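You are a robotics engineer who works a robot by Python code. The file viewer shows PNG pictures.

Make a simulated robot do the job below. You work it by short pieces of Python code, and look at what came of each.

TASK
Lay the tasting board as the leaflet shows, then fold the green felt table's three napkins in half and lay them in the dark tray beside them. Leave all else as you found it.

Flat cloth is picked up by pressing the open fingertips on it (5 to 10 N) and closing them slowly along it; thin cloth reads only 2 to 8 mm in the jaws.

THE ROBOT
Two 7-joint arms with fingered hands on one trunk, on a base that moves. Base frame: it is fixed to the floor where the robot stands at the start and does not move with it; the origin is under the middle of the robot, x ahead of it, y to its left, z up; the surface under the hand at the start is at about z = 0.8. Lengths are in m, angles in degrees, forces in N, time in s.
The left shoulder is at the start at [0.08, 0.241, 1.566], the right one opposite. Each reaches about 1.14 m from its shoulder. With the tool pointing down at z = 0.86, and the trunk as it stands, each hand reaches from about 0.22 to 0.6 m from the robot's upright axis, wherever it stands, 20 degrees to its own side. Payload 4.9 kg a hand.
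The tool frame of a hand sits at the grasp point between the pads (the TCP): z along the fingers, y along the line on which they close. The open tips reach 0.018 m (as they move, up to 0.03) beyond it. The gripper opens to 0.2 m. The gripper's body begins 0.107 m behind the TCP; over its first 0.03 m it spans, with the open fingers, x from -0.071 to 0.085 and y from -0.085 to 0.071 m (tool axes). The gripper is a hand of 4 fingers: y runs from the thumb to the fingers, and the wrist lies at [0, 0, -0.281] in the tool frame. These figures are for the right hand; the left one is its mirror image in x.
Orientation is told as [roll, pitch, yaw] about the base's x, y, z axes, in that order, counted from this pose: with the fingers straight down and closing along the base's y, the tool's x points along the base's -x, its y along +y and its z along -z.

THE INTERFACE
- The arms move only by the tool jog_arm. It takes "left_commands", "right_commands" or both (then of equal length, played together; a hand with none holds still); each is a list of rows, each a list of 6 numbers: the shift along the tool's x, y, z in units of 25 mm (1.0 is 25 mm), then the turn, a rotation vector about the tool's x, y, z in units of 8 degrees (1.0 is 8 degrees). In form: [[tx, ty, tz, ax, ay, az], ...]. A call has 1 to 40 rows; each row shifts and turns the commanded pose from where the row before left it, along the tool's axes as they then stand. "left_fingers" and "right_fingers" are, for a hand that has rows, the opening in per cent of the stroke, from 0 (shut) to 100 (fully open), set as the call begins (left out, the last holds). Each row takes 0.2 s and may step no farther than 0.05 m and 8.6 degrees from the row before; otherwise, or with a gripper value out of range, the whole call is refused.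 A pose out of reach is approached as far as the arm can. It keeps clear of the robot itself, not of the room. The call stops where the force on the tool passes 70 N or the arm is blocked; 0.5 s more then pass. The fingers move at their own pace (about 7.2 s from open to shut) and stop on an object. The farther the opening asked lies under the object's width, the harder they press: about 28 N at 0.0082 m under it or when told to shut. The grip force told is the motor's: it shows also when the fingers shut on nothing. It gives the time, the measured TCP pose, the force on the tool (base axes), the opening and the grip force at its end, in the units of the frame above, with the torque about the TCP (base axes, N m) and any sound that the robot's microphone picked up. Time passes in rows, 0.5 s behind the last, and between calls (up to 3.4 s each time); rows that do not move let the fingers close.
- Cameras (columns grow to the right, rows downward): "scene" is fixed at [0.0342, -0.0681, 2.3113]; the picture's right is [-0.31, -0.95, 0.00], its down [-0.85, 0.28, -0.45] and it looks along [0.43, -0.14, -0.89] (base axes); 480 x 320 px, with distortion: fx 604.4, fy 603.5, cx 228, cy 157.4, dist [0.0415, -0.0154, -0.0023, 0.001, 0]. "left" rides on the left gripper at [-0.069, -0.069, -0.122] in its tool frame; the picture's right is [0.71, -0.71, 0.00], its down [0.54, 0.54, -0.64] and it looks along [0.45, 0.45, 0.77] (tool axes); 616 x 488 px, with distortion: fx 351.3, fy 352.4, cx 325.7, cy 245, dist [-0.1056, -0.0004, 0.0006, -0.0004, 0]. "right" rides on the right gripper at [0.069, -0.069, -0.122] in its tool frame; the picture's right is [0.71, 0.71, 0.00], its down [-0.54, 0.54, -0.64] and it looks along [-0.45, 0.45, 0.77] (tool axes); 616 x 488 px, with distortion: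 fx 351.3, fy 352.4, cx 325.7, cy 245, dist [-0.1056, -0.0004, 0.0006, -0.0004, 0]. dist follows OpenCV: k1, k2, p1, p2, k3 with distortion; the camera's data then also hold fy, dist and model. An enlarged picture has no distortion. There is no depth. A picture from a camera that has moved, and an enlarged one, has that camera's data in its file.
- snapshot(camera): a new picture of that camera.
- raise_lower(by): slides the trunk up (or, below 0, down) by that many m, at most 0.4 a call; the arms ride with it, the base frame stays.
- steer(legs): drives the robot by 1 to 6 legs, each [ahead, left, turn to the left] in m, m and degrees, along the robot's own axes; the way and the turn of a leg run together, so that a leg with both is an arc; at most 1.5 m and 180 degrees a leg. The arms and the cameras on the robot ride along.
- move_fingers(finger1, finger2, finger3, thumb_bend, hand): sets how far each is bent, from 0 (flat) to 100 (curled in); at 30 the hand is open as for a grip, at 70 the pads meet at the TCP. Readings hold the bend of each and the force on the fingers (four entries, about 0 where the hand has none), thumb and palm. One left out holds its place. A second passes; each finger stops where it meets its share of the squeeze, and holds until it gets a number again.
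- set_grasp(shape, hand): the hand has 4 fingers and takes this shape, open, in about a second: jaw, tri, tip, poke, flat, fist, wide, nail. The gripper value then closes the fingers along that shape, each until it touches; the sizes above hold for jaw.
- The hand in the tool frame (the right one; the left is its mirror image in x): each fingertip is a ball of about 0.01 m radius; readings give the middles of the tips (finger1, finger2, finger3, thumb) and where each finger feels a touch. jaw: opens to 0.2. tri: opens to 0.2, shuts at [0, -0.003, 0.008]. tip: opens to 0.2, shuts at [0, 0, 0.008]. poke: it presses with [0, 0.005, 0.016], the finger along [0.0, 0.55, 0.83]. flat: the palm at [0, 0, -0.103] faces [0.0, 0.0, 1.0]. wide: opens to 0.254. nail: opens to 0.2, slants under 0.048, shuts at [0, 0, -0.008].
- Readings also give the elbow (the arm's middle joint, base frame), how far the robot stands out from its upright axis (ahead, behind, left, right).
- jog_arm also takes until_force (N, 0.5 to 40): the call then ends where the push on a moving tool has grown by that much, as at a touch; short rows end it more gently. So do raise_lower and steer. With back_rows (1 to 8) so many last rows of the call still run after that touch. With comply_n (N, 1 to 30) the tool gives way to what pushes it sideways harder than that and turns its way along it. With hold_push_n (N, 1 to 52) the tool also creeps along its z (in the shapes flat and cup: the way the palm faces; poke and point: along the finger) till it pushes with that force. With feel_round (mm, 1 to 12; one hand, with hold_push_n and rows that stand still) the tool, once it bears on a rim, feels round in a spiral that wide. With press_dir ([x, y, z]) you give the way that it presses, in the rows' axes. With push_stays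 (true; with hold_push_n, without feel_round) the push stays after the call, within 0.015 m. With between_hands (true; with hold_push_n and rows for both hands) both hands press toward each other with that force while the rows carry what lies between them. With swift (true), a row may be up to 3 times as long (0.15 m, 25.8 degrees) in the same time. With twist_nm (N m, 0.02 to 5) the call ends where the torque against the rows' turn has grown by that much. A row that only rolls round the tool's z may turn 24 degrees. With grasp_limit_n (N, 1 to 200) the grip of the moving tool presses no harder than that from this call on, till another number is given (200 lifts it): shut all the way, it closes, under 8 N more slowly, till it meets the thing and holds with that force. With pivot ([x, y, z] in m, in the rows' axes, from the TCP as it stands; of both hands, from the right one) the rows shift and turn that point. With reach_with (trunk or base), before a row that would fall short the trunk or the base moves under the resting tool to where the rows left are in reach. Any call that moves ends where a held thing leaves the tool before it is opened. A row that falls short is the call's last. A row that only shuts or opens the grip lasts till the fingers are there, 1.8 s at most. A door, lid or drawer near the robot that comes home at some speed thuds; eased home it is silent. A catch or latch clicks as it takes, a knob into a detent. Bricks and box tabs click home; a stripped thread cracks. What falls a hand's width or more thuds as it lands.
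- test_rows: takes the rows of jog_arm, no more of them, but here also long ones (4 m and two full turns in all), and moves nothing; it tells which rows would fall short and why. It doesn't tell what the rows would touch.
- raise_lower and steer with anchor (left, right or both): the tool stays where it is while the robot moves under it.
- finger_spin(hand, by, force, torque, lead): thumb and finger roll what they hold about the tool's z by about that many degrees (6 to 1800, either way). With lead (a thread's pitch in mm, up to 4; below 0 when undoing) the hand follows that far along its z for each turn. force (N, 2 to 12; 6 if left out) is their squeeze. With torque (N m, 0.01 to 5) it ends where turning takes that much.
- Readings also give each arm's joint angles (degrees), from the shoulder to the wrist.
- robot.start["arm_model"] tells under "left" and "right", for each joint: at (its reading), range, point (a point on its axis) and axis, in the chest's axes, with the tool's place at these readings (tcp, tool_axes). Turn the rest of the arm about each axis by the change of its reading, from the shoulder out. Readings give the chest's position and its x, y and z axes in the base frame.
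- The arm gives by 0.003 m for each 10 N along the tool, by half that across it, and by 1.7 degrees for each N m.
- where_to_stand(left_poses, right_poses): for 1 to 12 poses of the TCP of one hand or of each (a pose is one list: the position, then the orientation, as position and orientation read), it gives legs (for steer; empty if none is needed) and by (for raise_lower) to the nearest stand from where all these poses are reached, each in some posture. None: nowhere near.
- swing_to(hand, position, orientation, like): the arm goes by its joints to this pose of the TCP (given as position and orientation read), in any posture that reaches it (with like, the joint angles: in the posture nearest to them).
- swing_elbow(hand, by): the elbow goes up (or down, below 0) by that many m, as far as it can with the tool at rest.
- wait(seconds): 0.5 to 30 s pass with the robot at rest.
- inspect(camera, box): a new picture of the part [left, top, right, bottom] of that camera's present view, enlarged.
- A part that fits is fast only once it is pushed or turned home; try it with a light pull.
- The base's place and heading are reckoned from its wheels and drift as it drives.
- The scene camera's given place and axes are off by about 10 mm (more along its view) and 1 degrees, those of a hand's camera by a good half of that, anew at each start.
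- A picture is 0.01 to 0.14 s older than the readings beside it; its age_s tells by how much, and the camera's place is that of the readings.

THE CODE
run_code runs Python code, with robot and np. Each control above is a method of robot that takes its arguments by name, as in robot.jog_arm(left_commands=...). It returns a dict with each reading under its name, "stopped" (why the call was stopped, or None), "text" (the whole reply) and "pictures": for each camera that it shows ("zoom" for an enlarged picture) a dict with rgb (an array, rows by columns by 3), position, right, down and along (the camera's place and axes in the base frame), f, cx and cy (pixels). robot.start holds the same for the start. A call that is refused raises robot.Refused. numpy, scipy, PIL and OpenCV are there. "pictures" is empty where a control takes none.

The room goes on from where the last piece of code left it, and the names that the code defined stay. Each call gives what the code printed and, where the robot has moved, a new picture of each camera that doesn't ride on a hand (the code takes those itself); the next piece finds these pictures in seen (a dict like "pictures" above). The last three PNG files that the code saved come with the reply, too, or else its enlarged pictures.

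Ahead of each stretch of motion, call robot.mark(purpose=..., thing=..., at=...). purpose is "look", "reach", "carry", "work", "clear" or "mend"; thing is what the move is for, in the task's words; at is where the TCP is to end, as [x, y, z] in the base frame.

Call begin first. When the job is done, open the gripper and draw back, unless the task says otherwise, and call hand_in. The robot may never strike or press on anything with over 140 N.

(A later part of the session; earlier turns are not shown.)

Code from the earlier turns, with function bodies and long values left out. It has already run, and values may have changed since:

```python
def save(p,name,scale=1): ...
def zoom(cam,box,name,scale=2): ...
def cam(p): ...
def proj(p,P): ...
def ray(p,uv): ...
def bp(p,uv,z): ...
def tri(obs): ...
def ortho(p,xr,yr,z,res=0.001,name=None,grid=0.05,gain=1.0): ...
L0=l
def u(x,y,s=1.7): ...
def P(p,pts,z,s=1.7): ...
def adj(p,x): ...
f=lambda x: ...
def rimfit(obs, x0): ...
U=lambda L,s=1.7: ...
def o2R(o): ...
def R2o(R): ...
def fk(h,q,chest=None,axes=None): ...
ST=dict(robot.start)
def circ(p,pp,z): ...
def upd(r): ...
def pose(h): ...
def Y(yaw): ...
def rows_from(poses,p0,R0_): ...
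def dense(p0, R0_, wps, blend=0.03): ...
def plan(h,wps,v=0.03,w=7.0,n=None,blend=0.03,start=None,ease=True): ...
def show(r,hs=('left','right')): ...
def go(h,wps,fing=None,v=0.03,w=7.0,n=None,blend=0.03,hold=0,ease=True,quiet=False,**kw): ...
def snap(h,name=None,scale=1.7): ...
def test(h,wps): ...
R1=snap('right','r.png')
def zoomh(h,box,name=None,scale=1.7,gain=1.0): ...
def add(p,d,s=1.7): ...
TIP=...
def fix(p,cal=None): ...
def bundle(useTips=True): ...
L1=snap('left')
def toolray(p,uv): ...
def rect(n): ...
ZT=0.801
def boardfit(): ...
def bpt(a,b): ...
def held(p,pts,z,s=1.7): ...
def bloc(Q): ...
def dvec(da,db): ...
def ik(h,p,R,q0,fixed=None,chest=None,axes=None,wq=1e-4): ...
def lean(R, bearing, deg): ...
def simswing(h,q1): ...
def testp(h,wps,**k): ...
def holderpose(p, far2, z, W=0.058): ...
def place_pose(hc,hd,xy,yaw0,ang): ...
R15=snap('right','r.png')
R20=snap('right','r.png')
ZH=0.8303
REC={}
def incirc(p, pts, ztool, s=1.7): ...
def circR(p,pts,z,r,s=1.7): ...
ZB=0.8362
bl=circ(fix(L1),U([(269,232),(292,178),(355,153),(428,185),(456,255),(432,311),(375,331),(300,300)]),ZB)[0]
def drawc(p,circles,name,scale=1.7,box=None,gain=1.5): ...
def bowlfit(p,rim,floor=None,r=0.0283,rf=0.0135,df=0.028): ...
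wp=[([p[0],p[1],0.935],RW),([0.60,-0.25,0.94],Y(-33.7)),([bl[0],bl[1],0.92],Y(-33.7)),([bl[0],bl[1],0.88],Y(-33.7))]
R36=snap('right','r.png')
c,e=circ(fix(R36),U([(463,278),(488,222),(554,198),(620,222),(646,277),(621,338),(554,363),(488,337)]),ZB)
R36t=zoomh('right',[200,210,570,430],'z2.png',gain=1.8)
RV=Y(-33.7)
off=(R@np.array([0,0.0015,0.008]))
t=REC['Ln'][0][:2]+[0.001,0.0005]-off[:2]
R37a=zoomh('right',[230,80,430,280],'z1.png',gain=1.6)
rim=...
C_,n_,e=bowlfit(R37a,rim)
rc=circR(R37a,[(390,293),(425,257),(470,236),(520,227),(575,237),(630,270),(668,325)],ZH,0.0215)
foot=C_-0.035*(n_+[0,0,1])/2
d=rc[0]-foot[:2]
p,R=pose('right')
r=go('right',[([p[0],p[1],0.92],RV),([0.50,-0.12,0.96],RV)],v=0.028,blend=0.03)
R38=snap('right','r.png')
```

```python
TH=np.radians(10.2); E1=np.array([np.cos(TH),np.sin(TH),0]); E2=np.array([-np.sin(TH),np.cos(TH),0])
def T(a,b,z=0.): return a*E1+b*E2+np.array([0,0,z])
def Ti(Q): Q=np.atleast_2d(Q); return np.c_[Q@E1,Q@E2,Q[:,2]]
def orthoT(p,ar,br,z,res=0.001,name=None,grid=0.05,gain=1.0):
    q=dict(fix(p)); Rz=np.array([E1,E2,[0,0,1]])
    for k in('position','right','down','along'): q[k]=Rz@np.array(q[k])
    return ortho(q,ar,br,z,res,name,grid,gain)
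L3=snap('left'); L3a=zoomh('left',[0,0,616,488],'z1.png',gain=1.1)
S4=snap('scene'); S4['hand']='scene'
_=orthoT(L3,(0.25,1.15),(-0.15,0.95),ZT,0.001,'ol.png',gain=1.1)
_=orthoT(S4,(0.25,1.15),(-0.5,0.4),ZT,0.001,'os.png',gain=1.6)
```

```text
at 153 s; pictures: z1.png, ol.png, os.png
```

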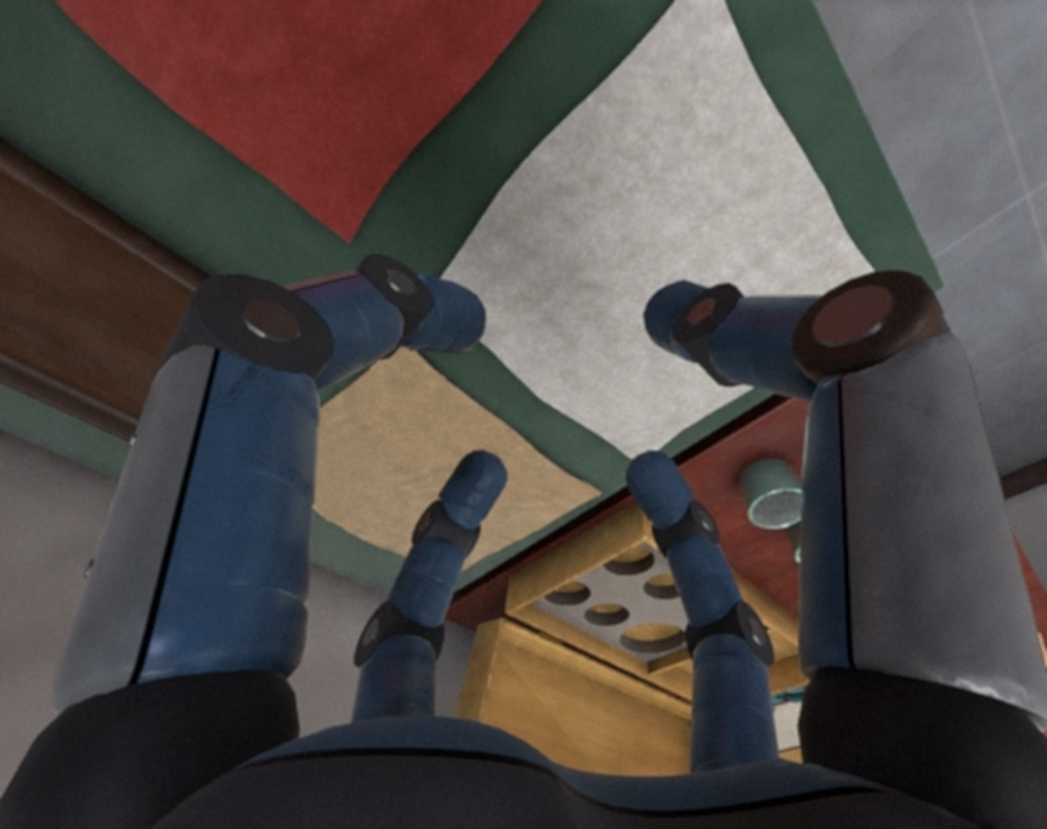

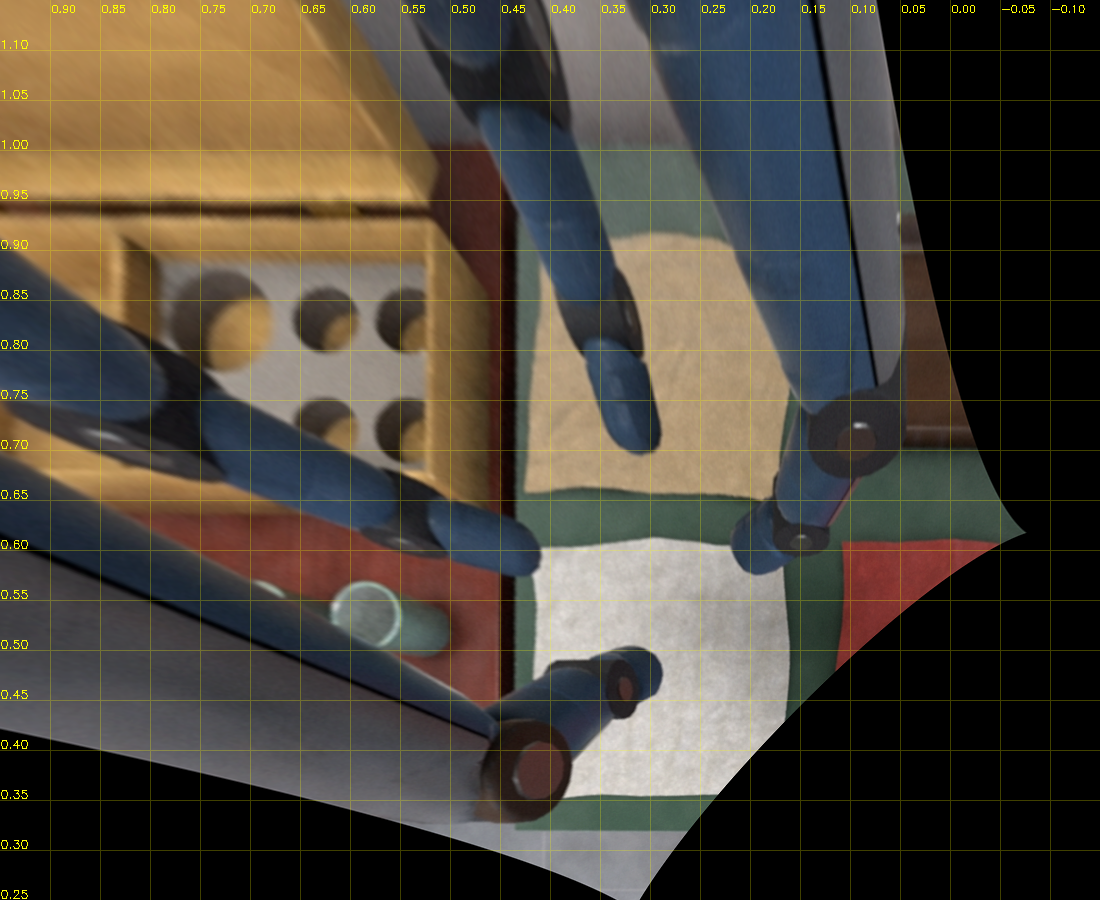

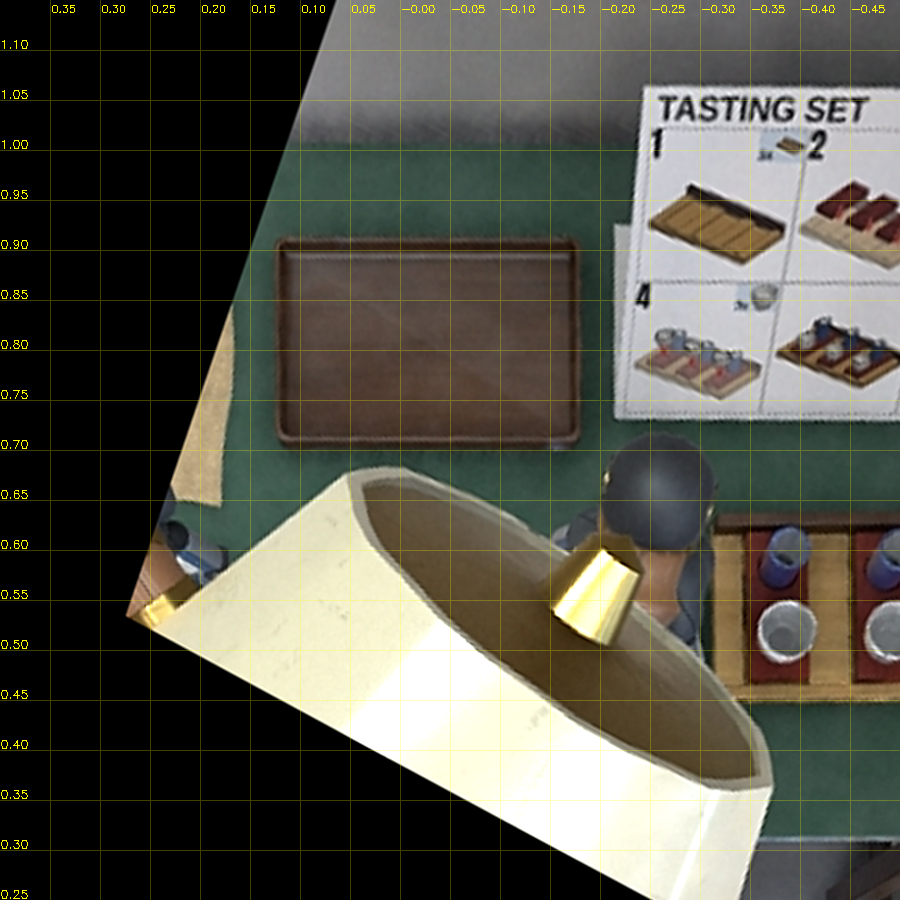

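```python
o,v=ray(fix(R1),U([(684,412),(720,438),(770,462),(830,515),(880,590),(915,660),(935,695)]))
for d in v:
    t_=-(o[:2]@d[:2])/(d[:2]@d[:2]); q=o+t_*d; print('body r',round(np.hypot(*q[:2]),3),'z',round(q[2],3), q)
print('front edge',Ti(P(fix(R1),[(711,5),(697,220),(680,430),(648,700)],ZT)))
# tray
print('near bottom',Ti(P(fix(R36t),[(140,156),(870,160)],ZT)))
for z in (0.815,0.82,0.825):
    print(z,'near top',Ti(P(fix(R36t),[(300,207),(870,212)],z))[:,:2].ravel(),'far top',Ti(P(fix(R36t),[(200,583),(880,584)],z))[:,:2].ravel(),'right',Ti(P(fix(R36t),[(97,225),(160,540)],z))[:,:2].ravel(),'left',Ti(P(fix(R36t),[(942,550)],z))[:,:2].ravel())
    print('   R38 far',Ti(P(fix(R38),[(600,671),(870,664)],z))[:,:2].ravel(),'near',Ti(P(fix(R38),[(600,529),(890,527)],z))[:,:2].ravel(),'right',Ti(P(fix(R38),[(584,540),(575,660)],z))[:,:2].ravel())
    print('   scene',Ti(P(fix(S4),[(9,170),(111,126),(138,184),(34,232)],z,1))[:,:2].ravel())
print('floor far',Ti(P(fix(R36t),[(197,533),(885,536)],0.805)))
print('leaflet left',Ti(P(fix(R38),[(537,535)],ZT)),Ti(P(fix(R20),[(691,352)],ZT)))
print('back edge',Ti(P(fix(R36t),[(120,646),(960,646)],ZT)))
R38a=zoomh('right',[320,270,570,420],'z1.png',gain=2.2)
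S4a=zoomh('scene',[0,115,150,240],'z2.png',2.5,gain=1.6)
```

```text
body r 0.23 z 0.416 [0.2069 0.101  0.4164]
body r 0.192 z 0.474 [0.1668 0.0954 0.4741]
body r 0.141 z 0.532 [0.1156 0.08   0.5316]
body r 0.098 z 0.635 [0.0769 0.0614 0.6354]
body r 0.082 z 0.744 [0.0628 0.053  0.7445]
body r 0.078 z 0.825 [0.0597 0.051  0.8251]
body r 0.074 z 0.862 [0.0562 0.0486 0.8618]
front edge [[ 0.3154 -0.4737  0.801 ]
 [ 0.3149 -0.3798  0.801 ]
 [ 0.3137 -0.2428  0.801 ]
 [ 0.3155  0.1381  0.801 ]]
near bottom [[ 0.7009 -0.1729  0.801 ]
 [ 0.7002  0.0311  0.801 ]]
0.815 near top [ 0.7071 -0.1282  0.7074  0.0276] far top [ 0.911  -0.1723  0.911   0.1107] right [ 0.7142 -0.184   0.8776 -0.1851] left [0.8838 0.1249]
   R38 far [ 0.9091 -0.1583  0.9091  0.1039] near [ 0.7044 -0.1726  0.7038  0.0379] right [ 0.7165 -0.183   0.8881 -0.1823]
   scene [ 0.9025  0.118   0.8974 -0.1812  0.6981 -0.1741  0.7021  0.1204]
0.82 near top [ 0.7029 -0.128   0.7031  0.0236] far top [ 0.9014 -0.171   0.9013  0.1046] right [ 0.7097 -0.1823  0.8688 -0.1833] left [0.8749 0.1184]
   R38 far [ 0.8992 -0.1593  0.8992  0.098 ] near [ 0.6984 -0.1733  0.6978  0.0332] right [ 0.7103 -0.1836  0.8786 -0.1828]
   scene [ 0.8995  0.1173  0.8944 -0.1809  0.6958 -0.1738  0.6998  0.1197]
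0.825 near top [ 0.6987 -0.1278  0.6989  0.0197] far top [ 0.8917 -0.1696  0.8917  0.0984] right [ 0.7053 -0.1807  0.86   -0.1816] left [0.8659 0.1119]
   R38 far [ 0.8893 -0.1602  0.8893  0.0921] near [ 0.6923 -0.174   0.6918  0.0285] right [ 0.704  -0.1841  0.8691 -0.1834]
   scene [ 0.8966  0.1166  0.8915 -0.1806  0.6935 -0.1735  0.6975  0.119 ]
floor far [[ 0.8897 -0.1729  0.805 ]
 [ 0.8907  0.1094  0.805 ]]
leaflet left [[ 0.7287 -0.2164  0.801 ]] [[ 0.7291 -0.216   0.801 ]]
back edge [[ 0.9994 -0.2201  0.801 ]
 [ 0.9989  0.1916  0.801 ]]
at 153 s; pictures: z1.png, z2.png
```

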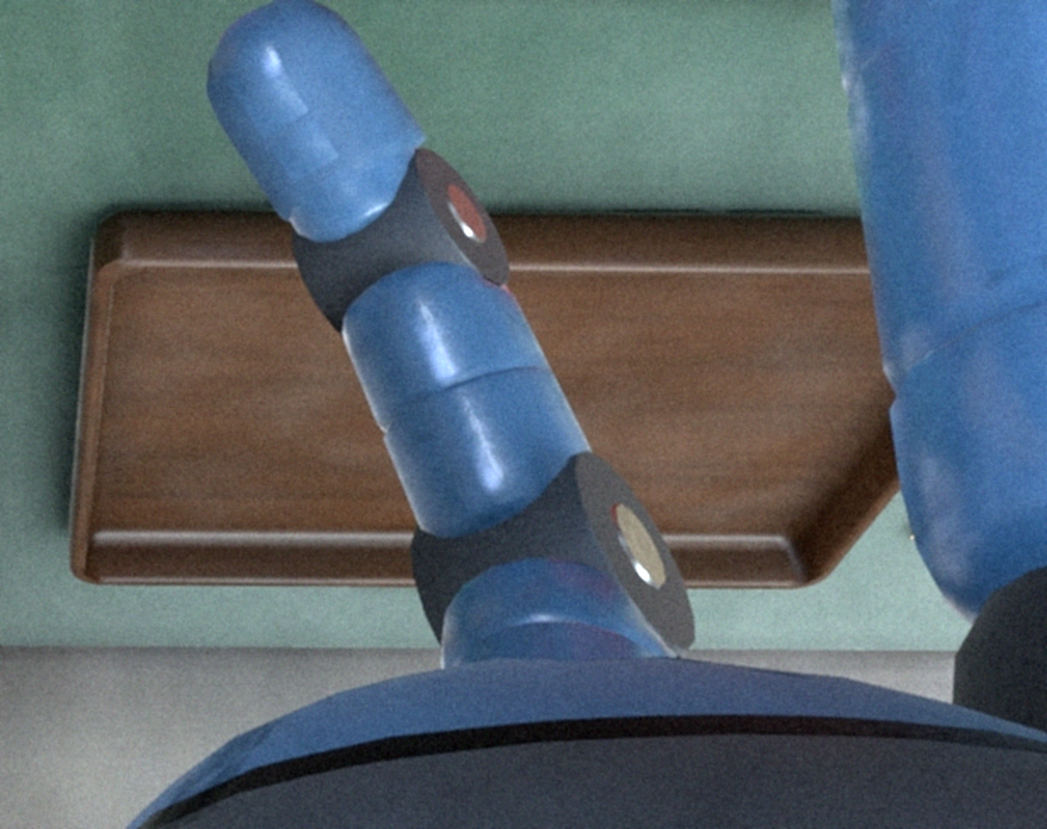

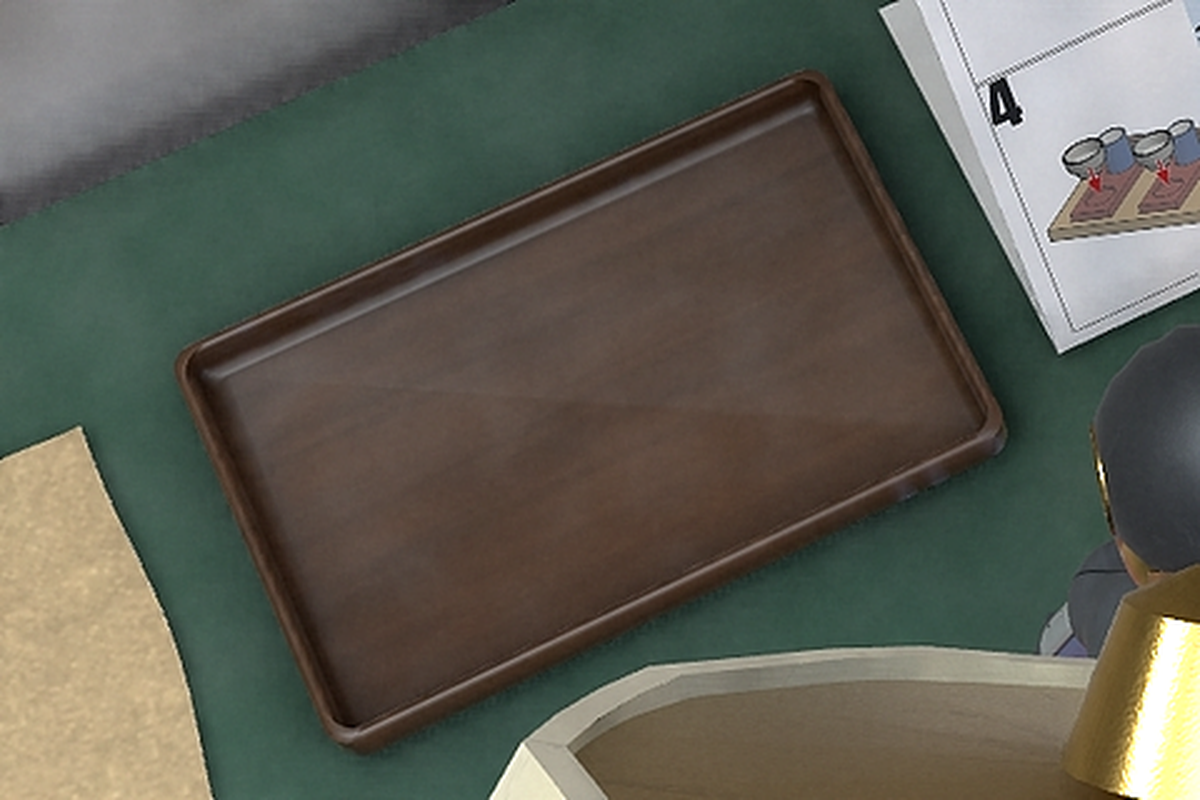

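```python
add(L3a,dict(tN3=(349,243))); add(L1,dict(tN3=(266,566))); add(L0,dict(tN3=(181,273)),1)
add(R15,dict(tN0=(463,478),tN3=(563,714))); add(R36,dict(tN0=(489,119))); add(R38,dict(tN0=(668,388)))
TIP+=[(L3,[0.0,0.0481,0.008],U([(398,490),(402,470),(414,458),(430,455),(450,462),(460,480)])),
      (L3,[0.0492,0.0,0.008],U([(621,488),(626,470),(640,458),(657,455),(674,463),(682,476)]))]
print([proj(fix(L3),L3['tcp'][0]+L3['tcp'][1]@np.array(c))*1.7 for c in ([0,0.0481,0.008],[0.0492,0,0.008],[-0.0483,0,0.008],[0,-0.05,0.008])])
```

```text
[array([[435.5488, 483.3766]]), array([[656.6754, 485.4342]]), array([[401.9265, 282.4473]]), array([[692.7054, 278.9851]])]
at 153 s; pictures: none, as the robot has not moved
```

```python
CAL,PT,ZZ=bundle(True)
N=Ti(np.array([PT['tN%d'%i] for i in range(4)])); print(N)
_=orthoT(L0,(0.3,0.66),(-0.2,0.16),ZT,0.0004,'ol.png',gain=1.3)
def go2(wl,wr,fl=None,fr=None,v=0.03,w=7.0,blend=0.03,hold=0,n=None,ease=True,dry=False,quiet=False,**kw):
    if n is None: n=max(len(plan('left',wl,v,w,None,blend,ease=ease)),len(plan('right',wr,v,w,None,blend,ease=ease)))
    a=dict(left_commands=plan('left',wl,v,w,n,blend,ease=ease)+[[0.]*6]*hold,right_commands=plan('right',wr,v,w,n,blend,ease=ease)+[[0.]*6]*hold)
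    if dry: return n,[l_[:500] for l_ in robot.test_rows(**a)['text'].split('\n') if 'fingertips at' not in l_]
    if fl is not None: a['left_fingers']=float(fl)
    if fr is not None: a['right_fingers']=float(fr)
    r=upd(robot.jog_arm(**a,**kw))
    if not quiet: show(r); print('T',Ti(pose('left')[0]),Ti(pose('right')[0]))
    return r
YP=10.2-90
for sp in (0.19,0.2,0.22):
  for dy in (0,10):
    print(sp,dy,go2([(T(0.475,-0.01+sp/2,0.89),Y(YP-dy)),(T(0.475,-0.01+sp/2,0.82),Y(YP-dy))],[(T(0.475,-0.01-sp/2,0.89),Y(YP+dy)),(T(0.475,-0.01-sp/2,0.82),Y(YP+dy))],dry=True))
```

```text
rms 0.9731107487882196 max 3.86051696349486
L [ 0.0123 -0.0028 -0.0078 -0.0007 -0.0038  0.0017] R [ 0.0014  0.0049  0.0014 -0.0082  0.0037  0.0004] S [ 0.0094  0.021  -0.0017 -0.0047 -0.0152  0.0054] z [0.8188 0.8183 0.8021 0.827  0.0101]
[[ 0.5915 -0.1392  0.8021]
 [ 0.3403 -0.1218  0.8021]
 [ 0.3539  0.1241  0.8021]
 [ 0.6054  0.1098  0.8021]]
0.19 0 (11, ['every row is in reach'])
0.19 10 (11, ['right hand would fall short: row 4 (row 4: the arm would meet the other arm; short by 0.011 m and 3.0 degrees; another posture of the arm reaches the last pose; with reach_with the robot looks for a place from which the rows are in reach)'])
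0.2 0 (11, ['every row is in reach'])
0.2 10 (10, ['right hand would fall short: row 3 (row 3: the arm would meet the other arm; short by 0.012 m and 4.0 degrees; another posture of the arm reaches the last pose; with reach_with the robot looks for a place from which the rows are in reach)'])
0.22 0 (11, ['right hand would fall short: row 4 (row 4: the arm would meet the other arm; short by 0.009 m and 4.0 degrees; another posture of the arm reaches the last pose; with reach_with the robot looks for a place from which the rows are in reach)'])
0.22 10 (10, ['every row is in reach'])
at 153 s; pictures: scene, ol.png
```

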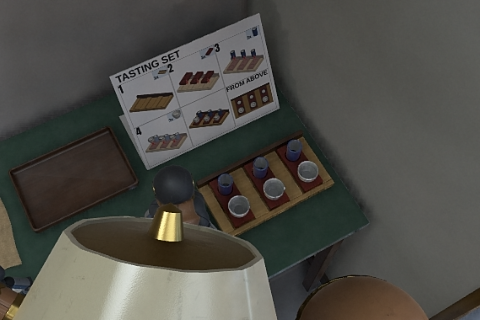

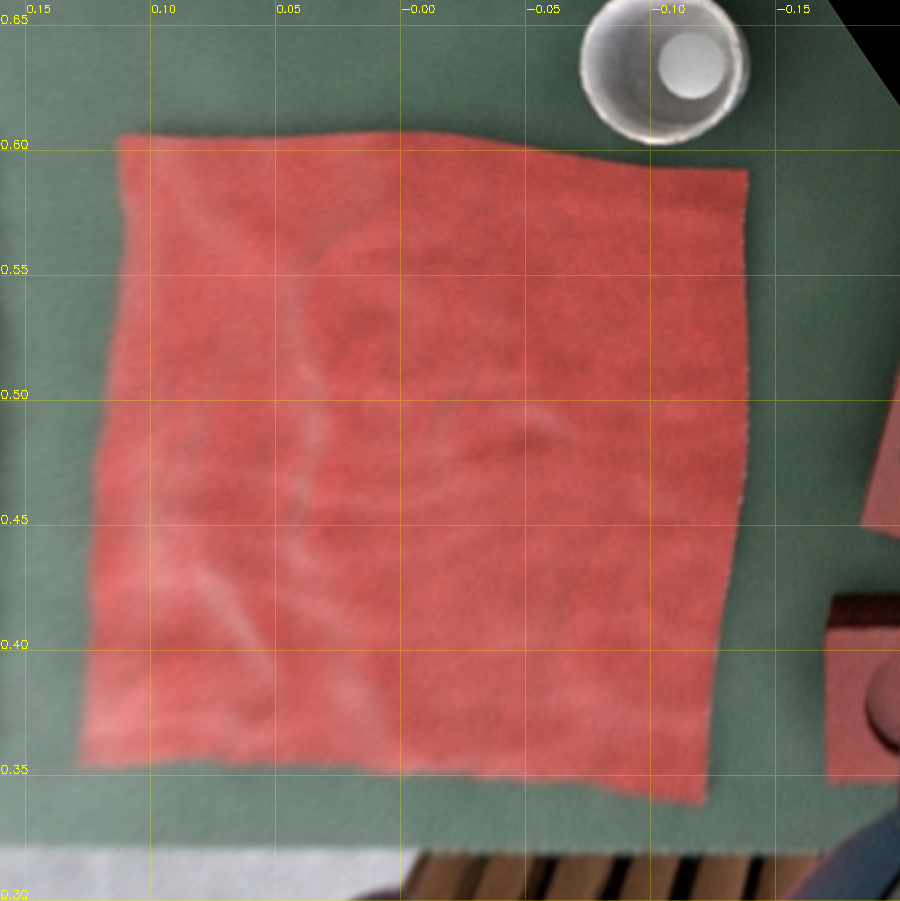

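```python
pr=T(0.4685,-0.107,0.89); pl_=T(0.4795,0.091,0.89)
for h,tg in (('right',pr),('left',pl_)):
    q0=np.array(ST[h+'_joint angles']); print(h,q0)
    for q1 in (-100,-80,-60,-40,-20,0,20):
        o=ik(h,tg,Y(YP),np.array([q1,0,0,110,0,-100,q0[6]]),{0:q1})
        zs=[fk(h,q0+(o[0]-q0)*s)[0] for s in np.linspace(0,1,11)]
        print(q1,o,'min z',round(min(z[2] for z in zs),3),'mid',zs[5])
```

```text
right [ -97.1   18.8   94.   116.2  -20.5 -113.3  -61.9]
-100 (array([-100. ,    2.4,   73.6,  106.2,   -2.3, -106.7,   15.6]), 0.0, array([ 0.1141, -0.2009,  1.0914])) min z 0.89 mid [ 0.5072 -0.0637  0.9347]
-80 (array([ -80. ,    1.2,   52.5,  106.2,   -0.8, -106.8,   17.1]), 0.0, array([ 0.1185, -0.2097,  1.0912])) min z 0.891 mid [ 0.5251 -0.0624  0.9478]
-60 (array([ -60. ,    0.8,   32.1,  106.2,   -0.3, -106.8,   17.6]), 0.0, array([ 0.1201, -0.2127,  1.0912])) min z 0.89 mid [ 0.5422 -0.0648  0.9602]
-40 (array([ -40. ,    0.7,   11.8,  106.1,   -0. , -106.8,   18. ]), 0.0, array([ 0.1211, -0.2146,  1.0912])) min z 0.889 mid [ 0.5583 -0.0694  0.9717]
-20 (array([ -20. ,    0.7,   -8.4,  106.1,    0.3, -106.8,   18.2]), 0.0, array([ 0.122 , -0.2162,  1.0912])) min z 0.889 mid [ 0.5732 -0.0765  0.9825]
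0 (array([  -0. ,    0.8,  -28.6,  106.1,    0.6, -106.8,   18.6]), 0.0, array([ 0.1229, -0.218 ,  1.0912])) min z 0.89 mid [ 0.5867 -0.0856  0.9921]
20 (array([  20. ,    1.1,  -48.9,  106.1,    1. , -106.8,   19. ]), 0.0, array([ 0.1244, -0.2207,  1.0912])) min z 0.89 mid [ 0.5989 -0.0956  1.0008]
left [ -79.5   30.4  108.5  128.5  -31.3 -114.3  -35.5]
-100 (array([-100. ,  -32.7,   62.3,  115.6,   28.7,  -98. ,   56.4]), 0.0, array([0.1553, 0.4596, 1.149 ])) min z 0.89 mid [0.5692 0.2236 1.0027]
-80 (array([ -80. ,  -18.1,   56. ,  115.6,   15.3, -104.8,   39.5]), 0.0, array([0.0936, 0.3654, 1.1039])) min z 0.89 mid [0.5609 0.2451 1.0073]
-60 (array([ -60. ,  -12. ,   42.3,  115.6,    8.2, -106.5,   30.9]), 0.0, array([0.0726, 0.3129, 1.0926])) min z 0.89 mid [0.569  0.2632 1.0202]
-40 (array([ -40. ,   -9.5,   25.8,  115.6,    4.1, -107. ,   25.9]), 0.0, array([0.0634, 0.2817, 1.0892])) min z 0.89 mid [0.5807 0.2836 1.0354]
-20 (array([ -20. ,   -8.5,    8.4,  115.6,    1.1, -107.2,   22.3]), 0.0, array([0.0581, 0.2586, 1.0882])) min z 0.89 mid [0.5909 0.3074 1.05  ]
0 (array([   0. ,   -8.5,   -9.3,  115.6,   -1.6, -107.2,   18.9]), 0.0, array([0.0542, 0.2374, 1.0882])) min z 0.89 mid [0.597  0.3351 1.0626]
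20 (array([  20. ,   -9.6,  -26.8,  115.6,   -4.7, -107. ,   15.3]), 0.0, array([0.0509, 0.2137, 1.0895])) min z 0.89 mid [0.5962 0.368  1.0707]
at 153 s; pictures: none, as the robot has not moved
```

```python
robot.mark(purpose='reach',thing='red napkin',at=[float(pl_[0]),float(pl_[1]),0.82])
r=upd(robot.swing_to(hand='left',position=[float(x) for x in pl_],orientation=[0,0,YP],like=[-35,-9.2,21.5,115.6,3.3,-107,25])); show(r,('left',))
robot.mark(purpose='reach',thing='red napkin',at=[float(pr[0]),float(pr[1]),0.82])
r=upd(robot.swing_to(hand='right',position=[float(x) for x in pr],orientation=[0,0,YP],like=[-28,0.7,0,106.1,0.2,-106.8,18.1])); show(r,('right',))
L4=snap('left','l.png'); R39=snap('right','r.png')
```

```text
t 158.4 stopped None chest z 1.5363
left [0.4559, 0.1748, 0.8901] [0.2, 0.2, -79.6] F [0.6, 1.3, -0.5] w 0.0787 g 0.0 elbow [0.058, 0.272, 1.089]
   q [-33.2, -9.5, 20.0, 116.2, 3.1, -107.1, 24.7] ff [0.0, 0.1, 0.0, 0.0, 0.0, 0.0] tips [[-0.0483, 0.0003, 0.0077], [0.0, 0.0481, 0.0082], [0.0492, 0.0001, 0.0076], [-0.0007, -0.05, 0.0077]]
t 163.0 stopped None chest z 1.5373
right [0.4795, -0.0225, 0.8895] [0.3, 0.0, -79.7] F [-0.3, 0.5, 0.1] w 0.0701 g 0.1 elbow [0.119, -0.219, 1.09]
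   q [-37.9, 0.4, 9.1, 106.6, -0.2, -106.6, 18.4] ff [0.0, 0.0, 0.1, 0.0, 0.1, 0.0] tips [[0.0445, -0.0008, 0.0091], [-0.0005, 0.045, 0.0084], [-0.0453, -0.0005, 0.0087], [0.0, -0.0449, 0.0076]]
at 163 s; pictures: scene, l.png, r.png
```

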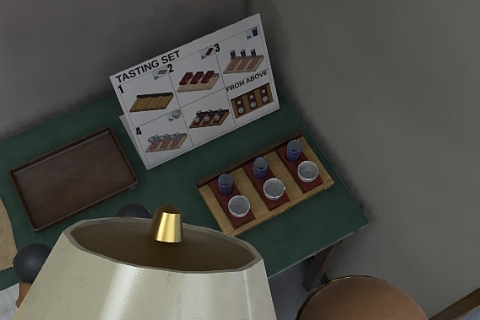

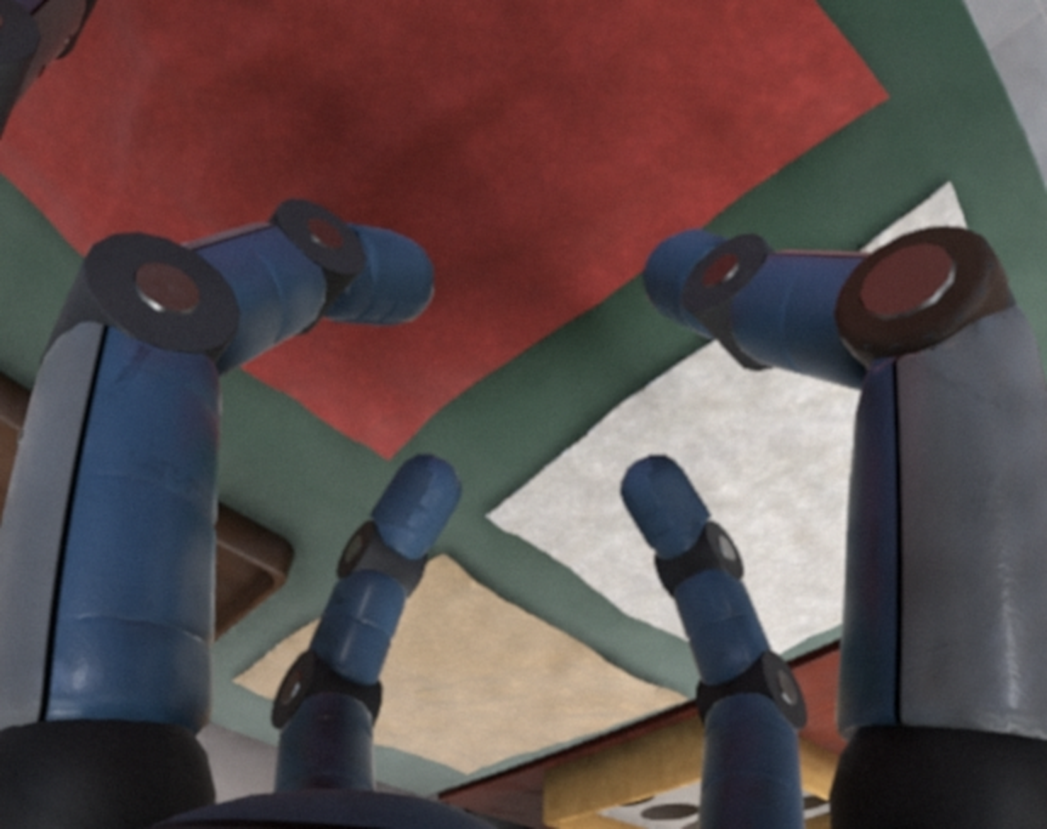

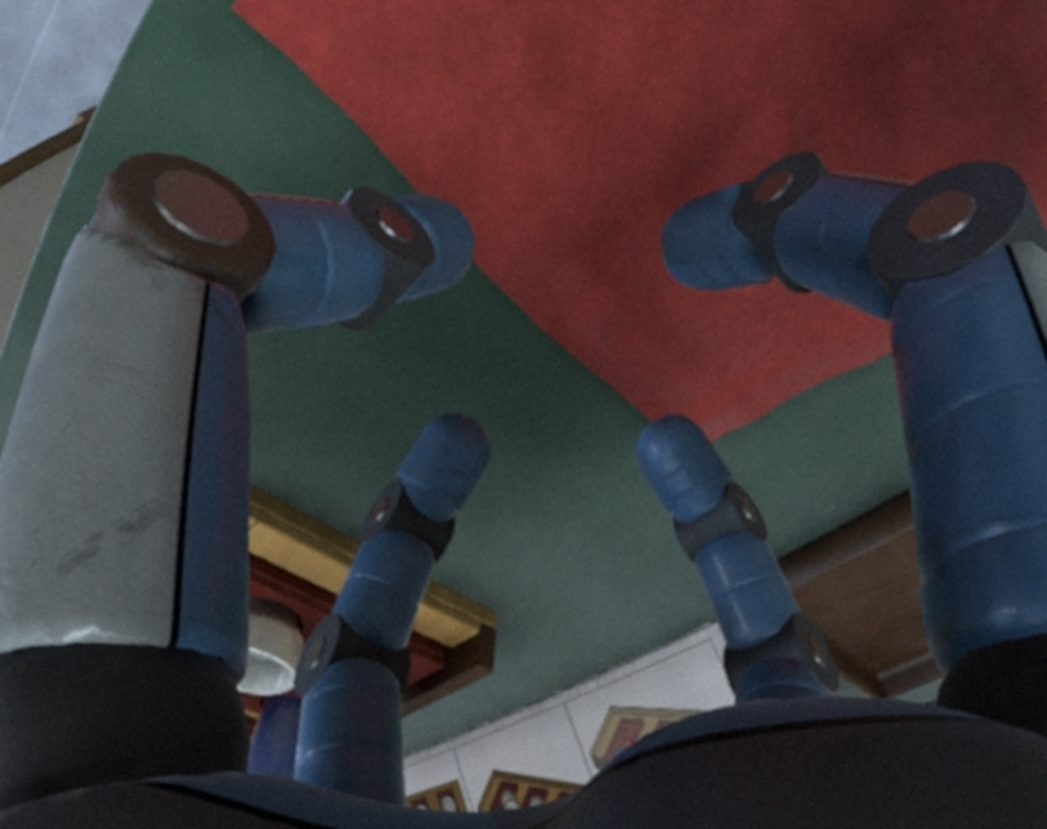

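```python
print('corners',Ti(P(fix(L4),[(888,97),(391,460),(485,517),(951,182),(441,554),(232,681),(466,774)],ZT)),Ti(P(fix(R39),[(231,7)],ZT)))
r=upd(robot.move_fingers(hand='right',finger1=100,finger2=58,thumb_bend=58)); show(r,('right',)); print(ST['right_bend'])
R40=snap('right','r.png')
```

```text
corners [[0.3514 0.1263 0.801 ]
 [0.6031 0.1103 0.801 ]
 [0.6018 0.1702 0.801 ]
 [0.3465 0.1694 0.801 ]
 [0.6437 0.1737 0.801 ]
 [0.8936 0.1607 0.801 ]
 [0.9071 0.4107 0.801 ]] [[ 0.3396 -0.1226  0.801 ]]
t 164.3 stopped None chest z 1.5373
right [0.4796, -0.0225, 0.8896] [0.3, 0.1, -79.6] F [-0.3, 0.6, 0.2] w 0.0369 g 0.1 elbow [0.119, -0.219, 1.091]
   q [-37.8, 0.4, 9.1, 106.6, -0.1, -106.6, 18.3] ff [0.1, 0.0, 0.0, 0.0, 0.0, 0.1] tips [[0.0297, 0.0002, 0.0031], [0.0004, 0.0427, 0.0092], [-0.0453, -0.0005, 0.0087], [-0.0007, -0.0419, 0.0083]]
  + left_mean force [0.96, -0.43, 0.46]
  + right_mean force [-0.21, 0.53, 0.08]
[63.0, 57.0, 56.0, 57.0]
at 164 s; pictures: scene, r.png
```

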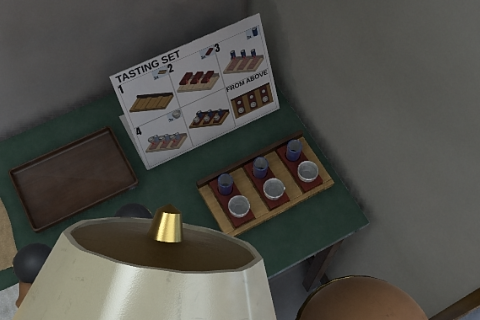

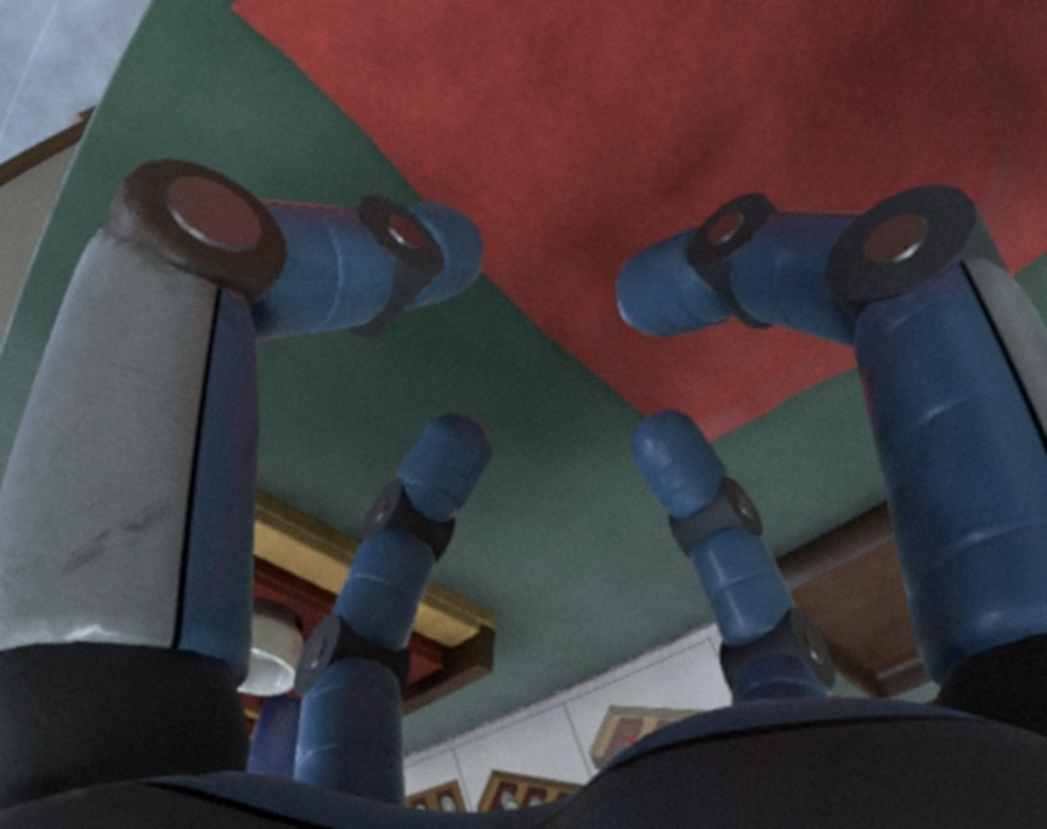

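```python
def fs(h): print(h,'t',ST['t'],'bend',ST[h+'_bend'],'tips',ST[h+'_fingertips'],'ff',ST[h+'_finger forces'],'w',ST[h+'_width'],'g',ST[h+'_gripper_force'],'F',ST[h+'_ft_force'],'z',ST[h+'_position'][2])
r=upd(robot.move_fingers(hand='right',finger3=100)); fs('right')
r=upd(robot.move_fingers(hand='left',finger1=100,finger3=100,finger2=58,thumb_bend=58)); fs('right'); fs('left')
R40=snap('right','r.png')
```

```text
right t 165.6 bend [74.0, 57.0, 64.0, 57.0] tips [[0.0116, 0.0001, -0.0073], [0.0004, 0.0427, 0.0092], [-0.0276, 0.0002, 0.002], [-0.0007, -0.0419, 0.0083]] ff [0.1, 0.0, 0.0, 0.1, 0.1, 0.0] w 0.0311 g 0.1 F [-0.2, 0.5, 0.0] z 0.8896
right t 166.9 bend [82.0, 57.0, 73.0, 57.0] tips [[-0.0035, 0.0, -0.0219], [0.0004, 0.0427, 0.0092], [-0.0128, 0.0, -0.0049], [-0.0007, -0.0419, 0.0083]] ff [0.0, 0.0, 0.1, 0.0, 0.0, 0.1] w 0.0368 g 0.1 F [-0.3, 0.5, 0.2] z 0.8896
left t 166.9 bend [76.0, 57.0, 76.0, 57.0] tips [[-0.0079, -0.0001, -0.0101], [-0.0005, 0.0419, 0.0079], [0.0075, -0.0005, -0.0101], [0.0002, -0.0424, 0.0086]] ff [0.1, 0.0, 0.1, 0.0, 0.0, 0.0] w 0.0315 g 0.0 F [1.0, -0.4, 0.5] z 0.8901
at 167 s; pictures: scene, r.png
```

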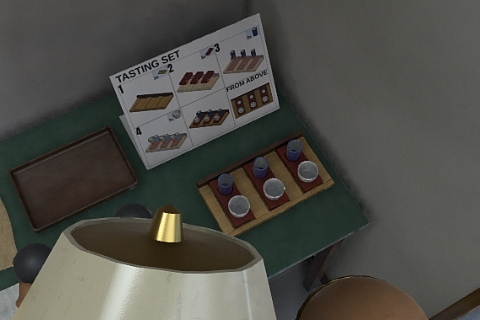

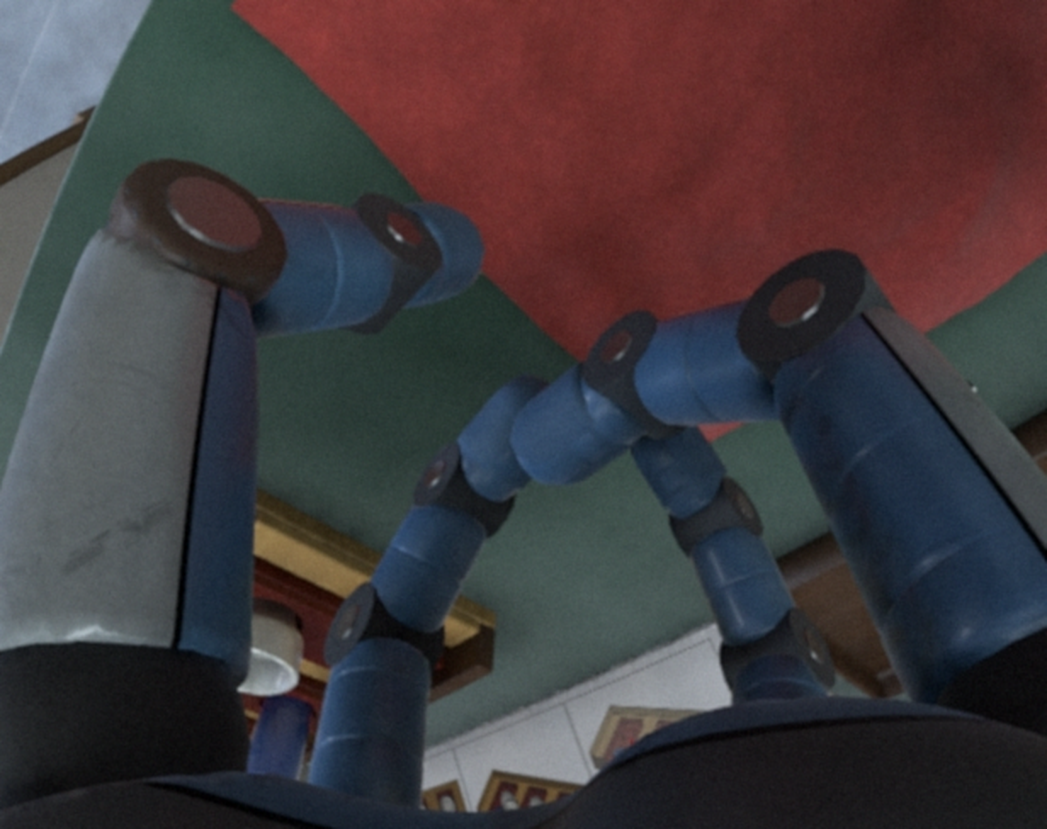

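```python
aL,bL,aR,bR=0.4785,0.090,0.4675,-0.106
yn=YP-3
robot.mark(purpose='reach',thing='red napkin',at=[float(x) for x in T(aR,bR,0.821)])
r=go2([(T(aL,bL,0.826),Y(yn))],[(T(aR,bR,0.826),Y(yn))],v=0.011,hold=1,grasp_limit_n=15)
fs('left');fs('right')
L5=snap('left','l.png'); R41=snap('right','r.png')
```

```text
t 169.2 stopped None chest z 1.5373
left [0.4545, 0.1727, 0.8262] [-0.4, -0.2, -83.1] F [0.7, -0.4, 0.1] w 0.0319 g 0.0 elbow [0.052, 0.275, 1.09]
   q [-33.1, -10.4, 19.3, 108.0, 3.7, -98.4, 21.6] ff [0.0, 0.0, 0.0, 0.1, 0.0, 0.0] tips [[-0.0068, 0.0002, -0.0112], [-0.0005, 0.0419, 0.0079], [0.0066, -0.0001, -0.0113], [0.0002, -0.0424, 0.0086]]
right [0.479, -0.0211, 0.8264] [-0.3, -0.2, -82.9] F [0.2, 0.6, -1.1] w 0.0693 g 0.1 elbow [0.115, -0.222, 1.09]
   q [-37.5, -0.2, 8.5, 98.4, -0.1, -98.4, 21.8] ff [0.0, 0.0, 0.0, 0.0, 0.1, 0.0] tips [[-0.0259, -0.0004, -0.0599], [0.0004, 0.0427, 0.0092], [0.0103, 0.0001, -0.0275], [-0.0007, -0.0419, 0.0083]]
  + left joints allow a turn about the tool's z of [230.0, -150.0]
  + right joints allow a turn about the tool's z of [150.0, -190.0]
T [[0.4779 0.0895 0.8262]] [[ 0.4677 -0.1056  0.8264]]
left t 169.2 bend [76.0, 57.0, 76.0, 57.0] tips [[-0.0068, 0.0002, -0.0112], [-0.0005, 0.0419, 0.0079], [0.0066, -0.0001, -0.0113], [0.0002, -0.0424, 0.0086]] ff [0.0, 0.0, 0.0, 0.1, 0.0, 0.0] w 0.0319 g 0.0 F [0.7, -0.4, 0.1] z 0.8262
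right t 169.2 bend [100.0, 57.0, 86.0, 57.0] tips [[-0.0259, -0.0004, -0.0599], [0.0004, 0.0427, 0.0092], [0.0103, 0.0001, -0.0275], [-0.0007, -0.0419, 0.0083]] ff [0.0, 0.0, 0.0, 0.0, 0.1, 0.0] w 0.0693 g 0.1 F [0.2, 0.6, -1.1] z 0.8264
at 169 s; pictures: scene, l.png, r.png
```

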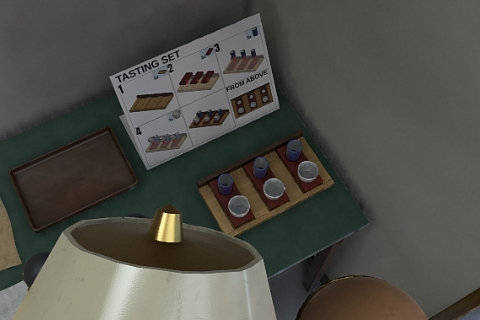

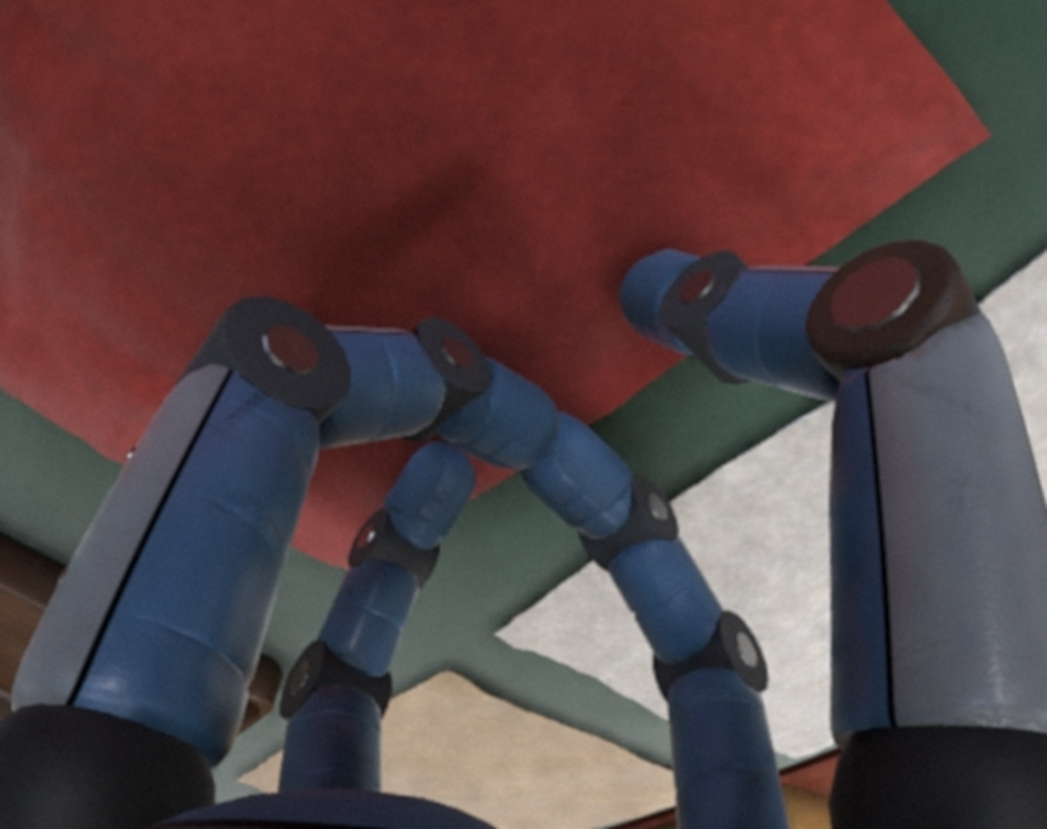

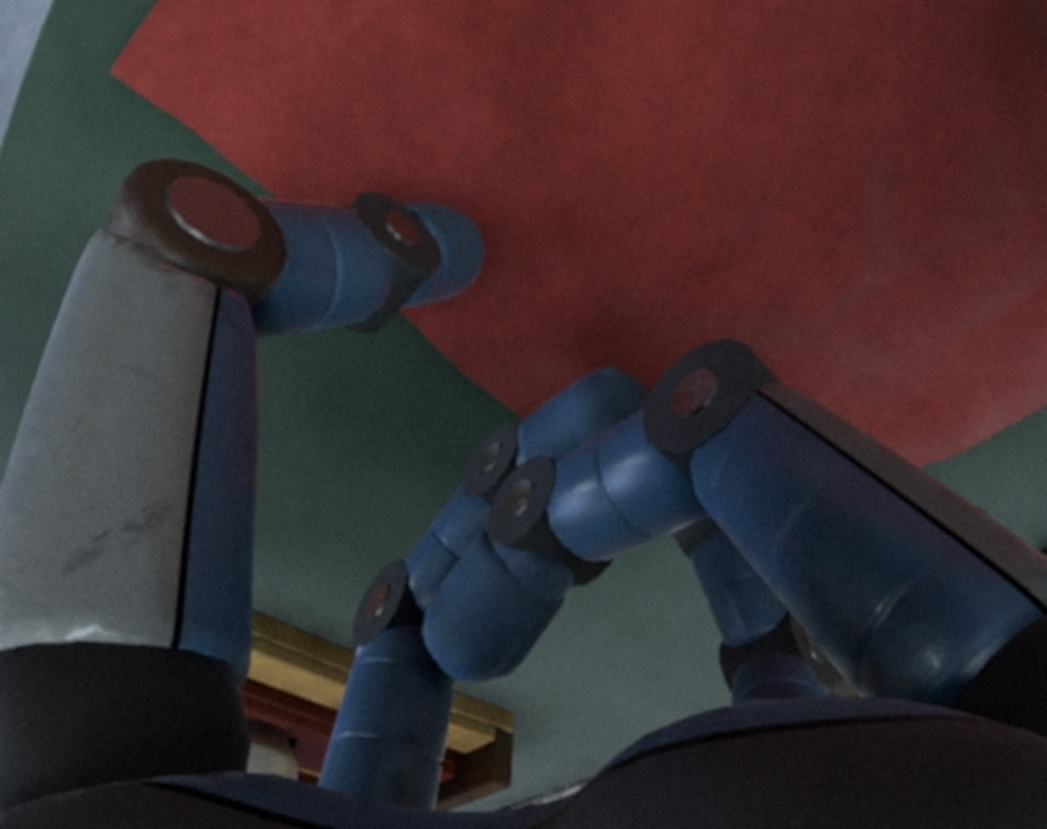

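```python
r=upd(robot.move_fingers(hand='left',finger1=100,finger3=67)); fs('left')
r=upd(robot.move_fingers(hand='left',finger3=100)); fs('left')
robot.mark(purpose='work',thing='red napkin',at=[float(x) for x in T(aR,bR,0.821)])
dn=[[0,0,0.0015/0.025,0,0,0]]*2+[[0.]*6]*5
r=upd(robot.jog_arm(left_commands=dn,right_commands=dn,hold_push_n=7)); show(r); fs('left'); fs('right')
```

```text
left t 170.5 bend [80.0, 57.0, 73.0, 57.0] tips [[0.0012, 0.0002, -0.0178], [-0.0005, 0.0419, 0.0079], [0.0103, 0.0005, -0.0007], [0.0002, -0.0424, 0.0086]] ff [0.0, 0.1, 0.0, 0.1, 0.0, 0.0] w 0.0346 g 0.1 F [0.7, -0.3, 0.0] z 0.8262
left t 171.8 bend [94.0, 57.0, 80.0, 57.0] tips [[0.0183, -0.0005, -0.0448], [-0.0005, 0.0419, 0.0079], [-0.0077, 0.0001, -0.0126], [0.0002, -0.0424, 0.0086]] ff [0.0, 0.0, 0.0, 0.0, 0.0, 0.0] w 0.0554 g 0.1 F [0.8, -0.3, 0.0] z 0.8263
t 173.7 stopped None chest z 1.5373
left [0.4561, 0.1726, 0.8177] [0.2, -0.2, -83.0] F [1.1, -0.3, 6.7] w 0.0628 g 0.1 elbow [0.051, 0.276, 1.091]
   q [-33.1, -10.5, 19.1, 106.9, 3.5, -96.5, 21.7] ff [0.0, 0.0, 0.1, 0.0, 0.0, 0.0] tips [[0.0249, -0.0004, -0.0579], [0.001, 0.0405, 0.0065], [-0.0159, 0.0003, -0.0255], [0.0002, -0.0373, 0.0051]]
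right [0.4798, -0.0206, 0.8177] [0.5, -0.1, -82.9] F [1.0, 0.6, 6.4] w 0.0633 g 0.1 elbow [0.113, -0.223, 1.09]
   q [-37.5, -0.4, 8.4, 97.5, -0.3, -96.5, 22.0] ff [0.0, 0.1, 0.0, 0.1, 0.0, 0.1] tips [[-0.0259, -0.0004, -0.0599], [-0.0007, 0.0404, 0.0065], [0.0139, -0.0005, -0.0299], [0.0002, -0.0358, 0.0042]]
  + left_mean force [1.48, 0.54, 5.66]
  + right_mean force [0.28, 0.2, 5.63]
  + left joints allow a turn about the tool's z of [230.0, -150.0]
  + right joints allow a turn about the tool's z of [150.0, -190.0]
left t 173.7 bend [100.0, 58.0, 86.0, 58.0] tips [[0.0249, -0.0004, -0.0579], [0.001, 0.0405, 0.0065], [-0.0159, 0.0003, -0.0255], [0.0002, -0.0373, 0.0051]] ff [0.0, 0.0, 0.1, 0.0, 0.0, 0.0] w 0.0628 g 0.1 F [1.1, -0.3, 6.7] z 0.8177
right t 173.7 bend [100.0, 58.0, 87.0, 57.0] tips [[-0.0259, -0.0004, -0.0599], [-0.0007, 0.0404, 0.0065], [0.0139, -0.0005, -0.0299], [0.0002, -0.0358, 0.0042]] ff [0.0, 0.1, 0.0, 0.1, 0.0, 0.1] w 0.0633 g 0.1 F [1.0, 0.6, 6.4] z 0.8177
at 174 s; pictures: scene
```

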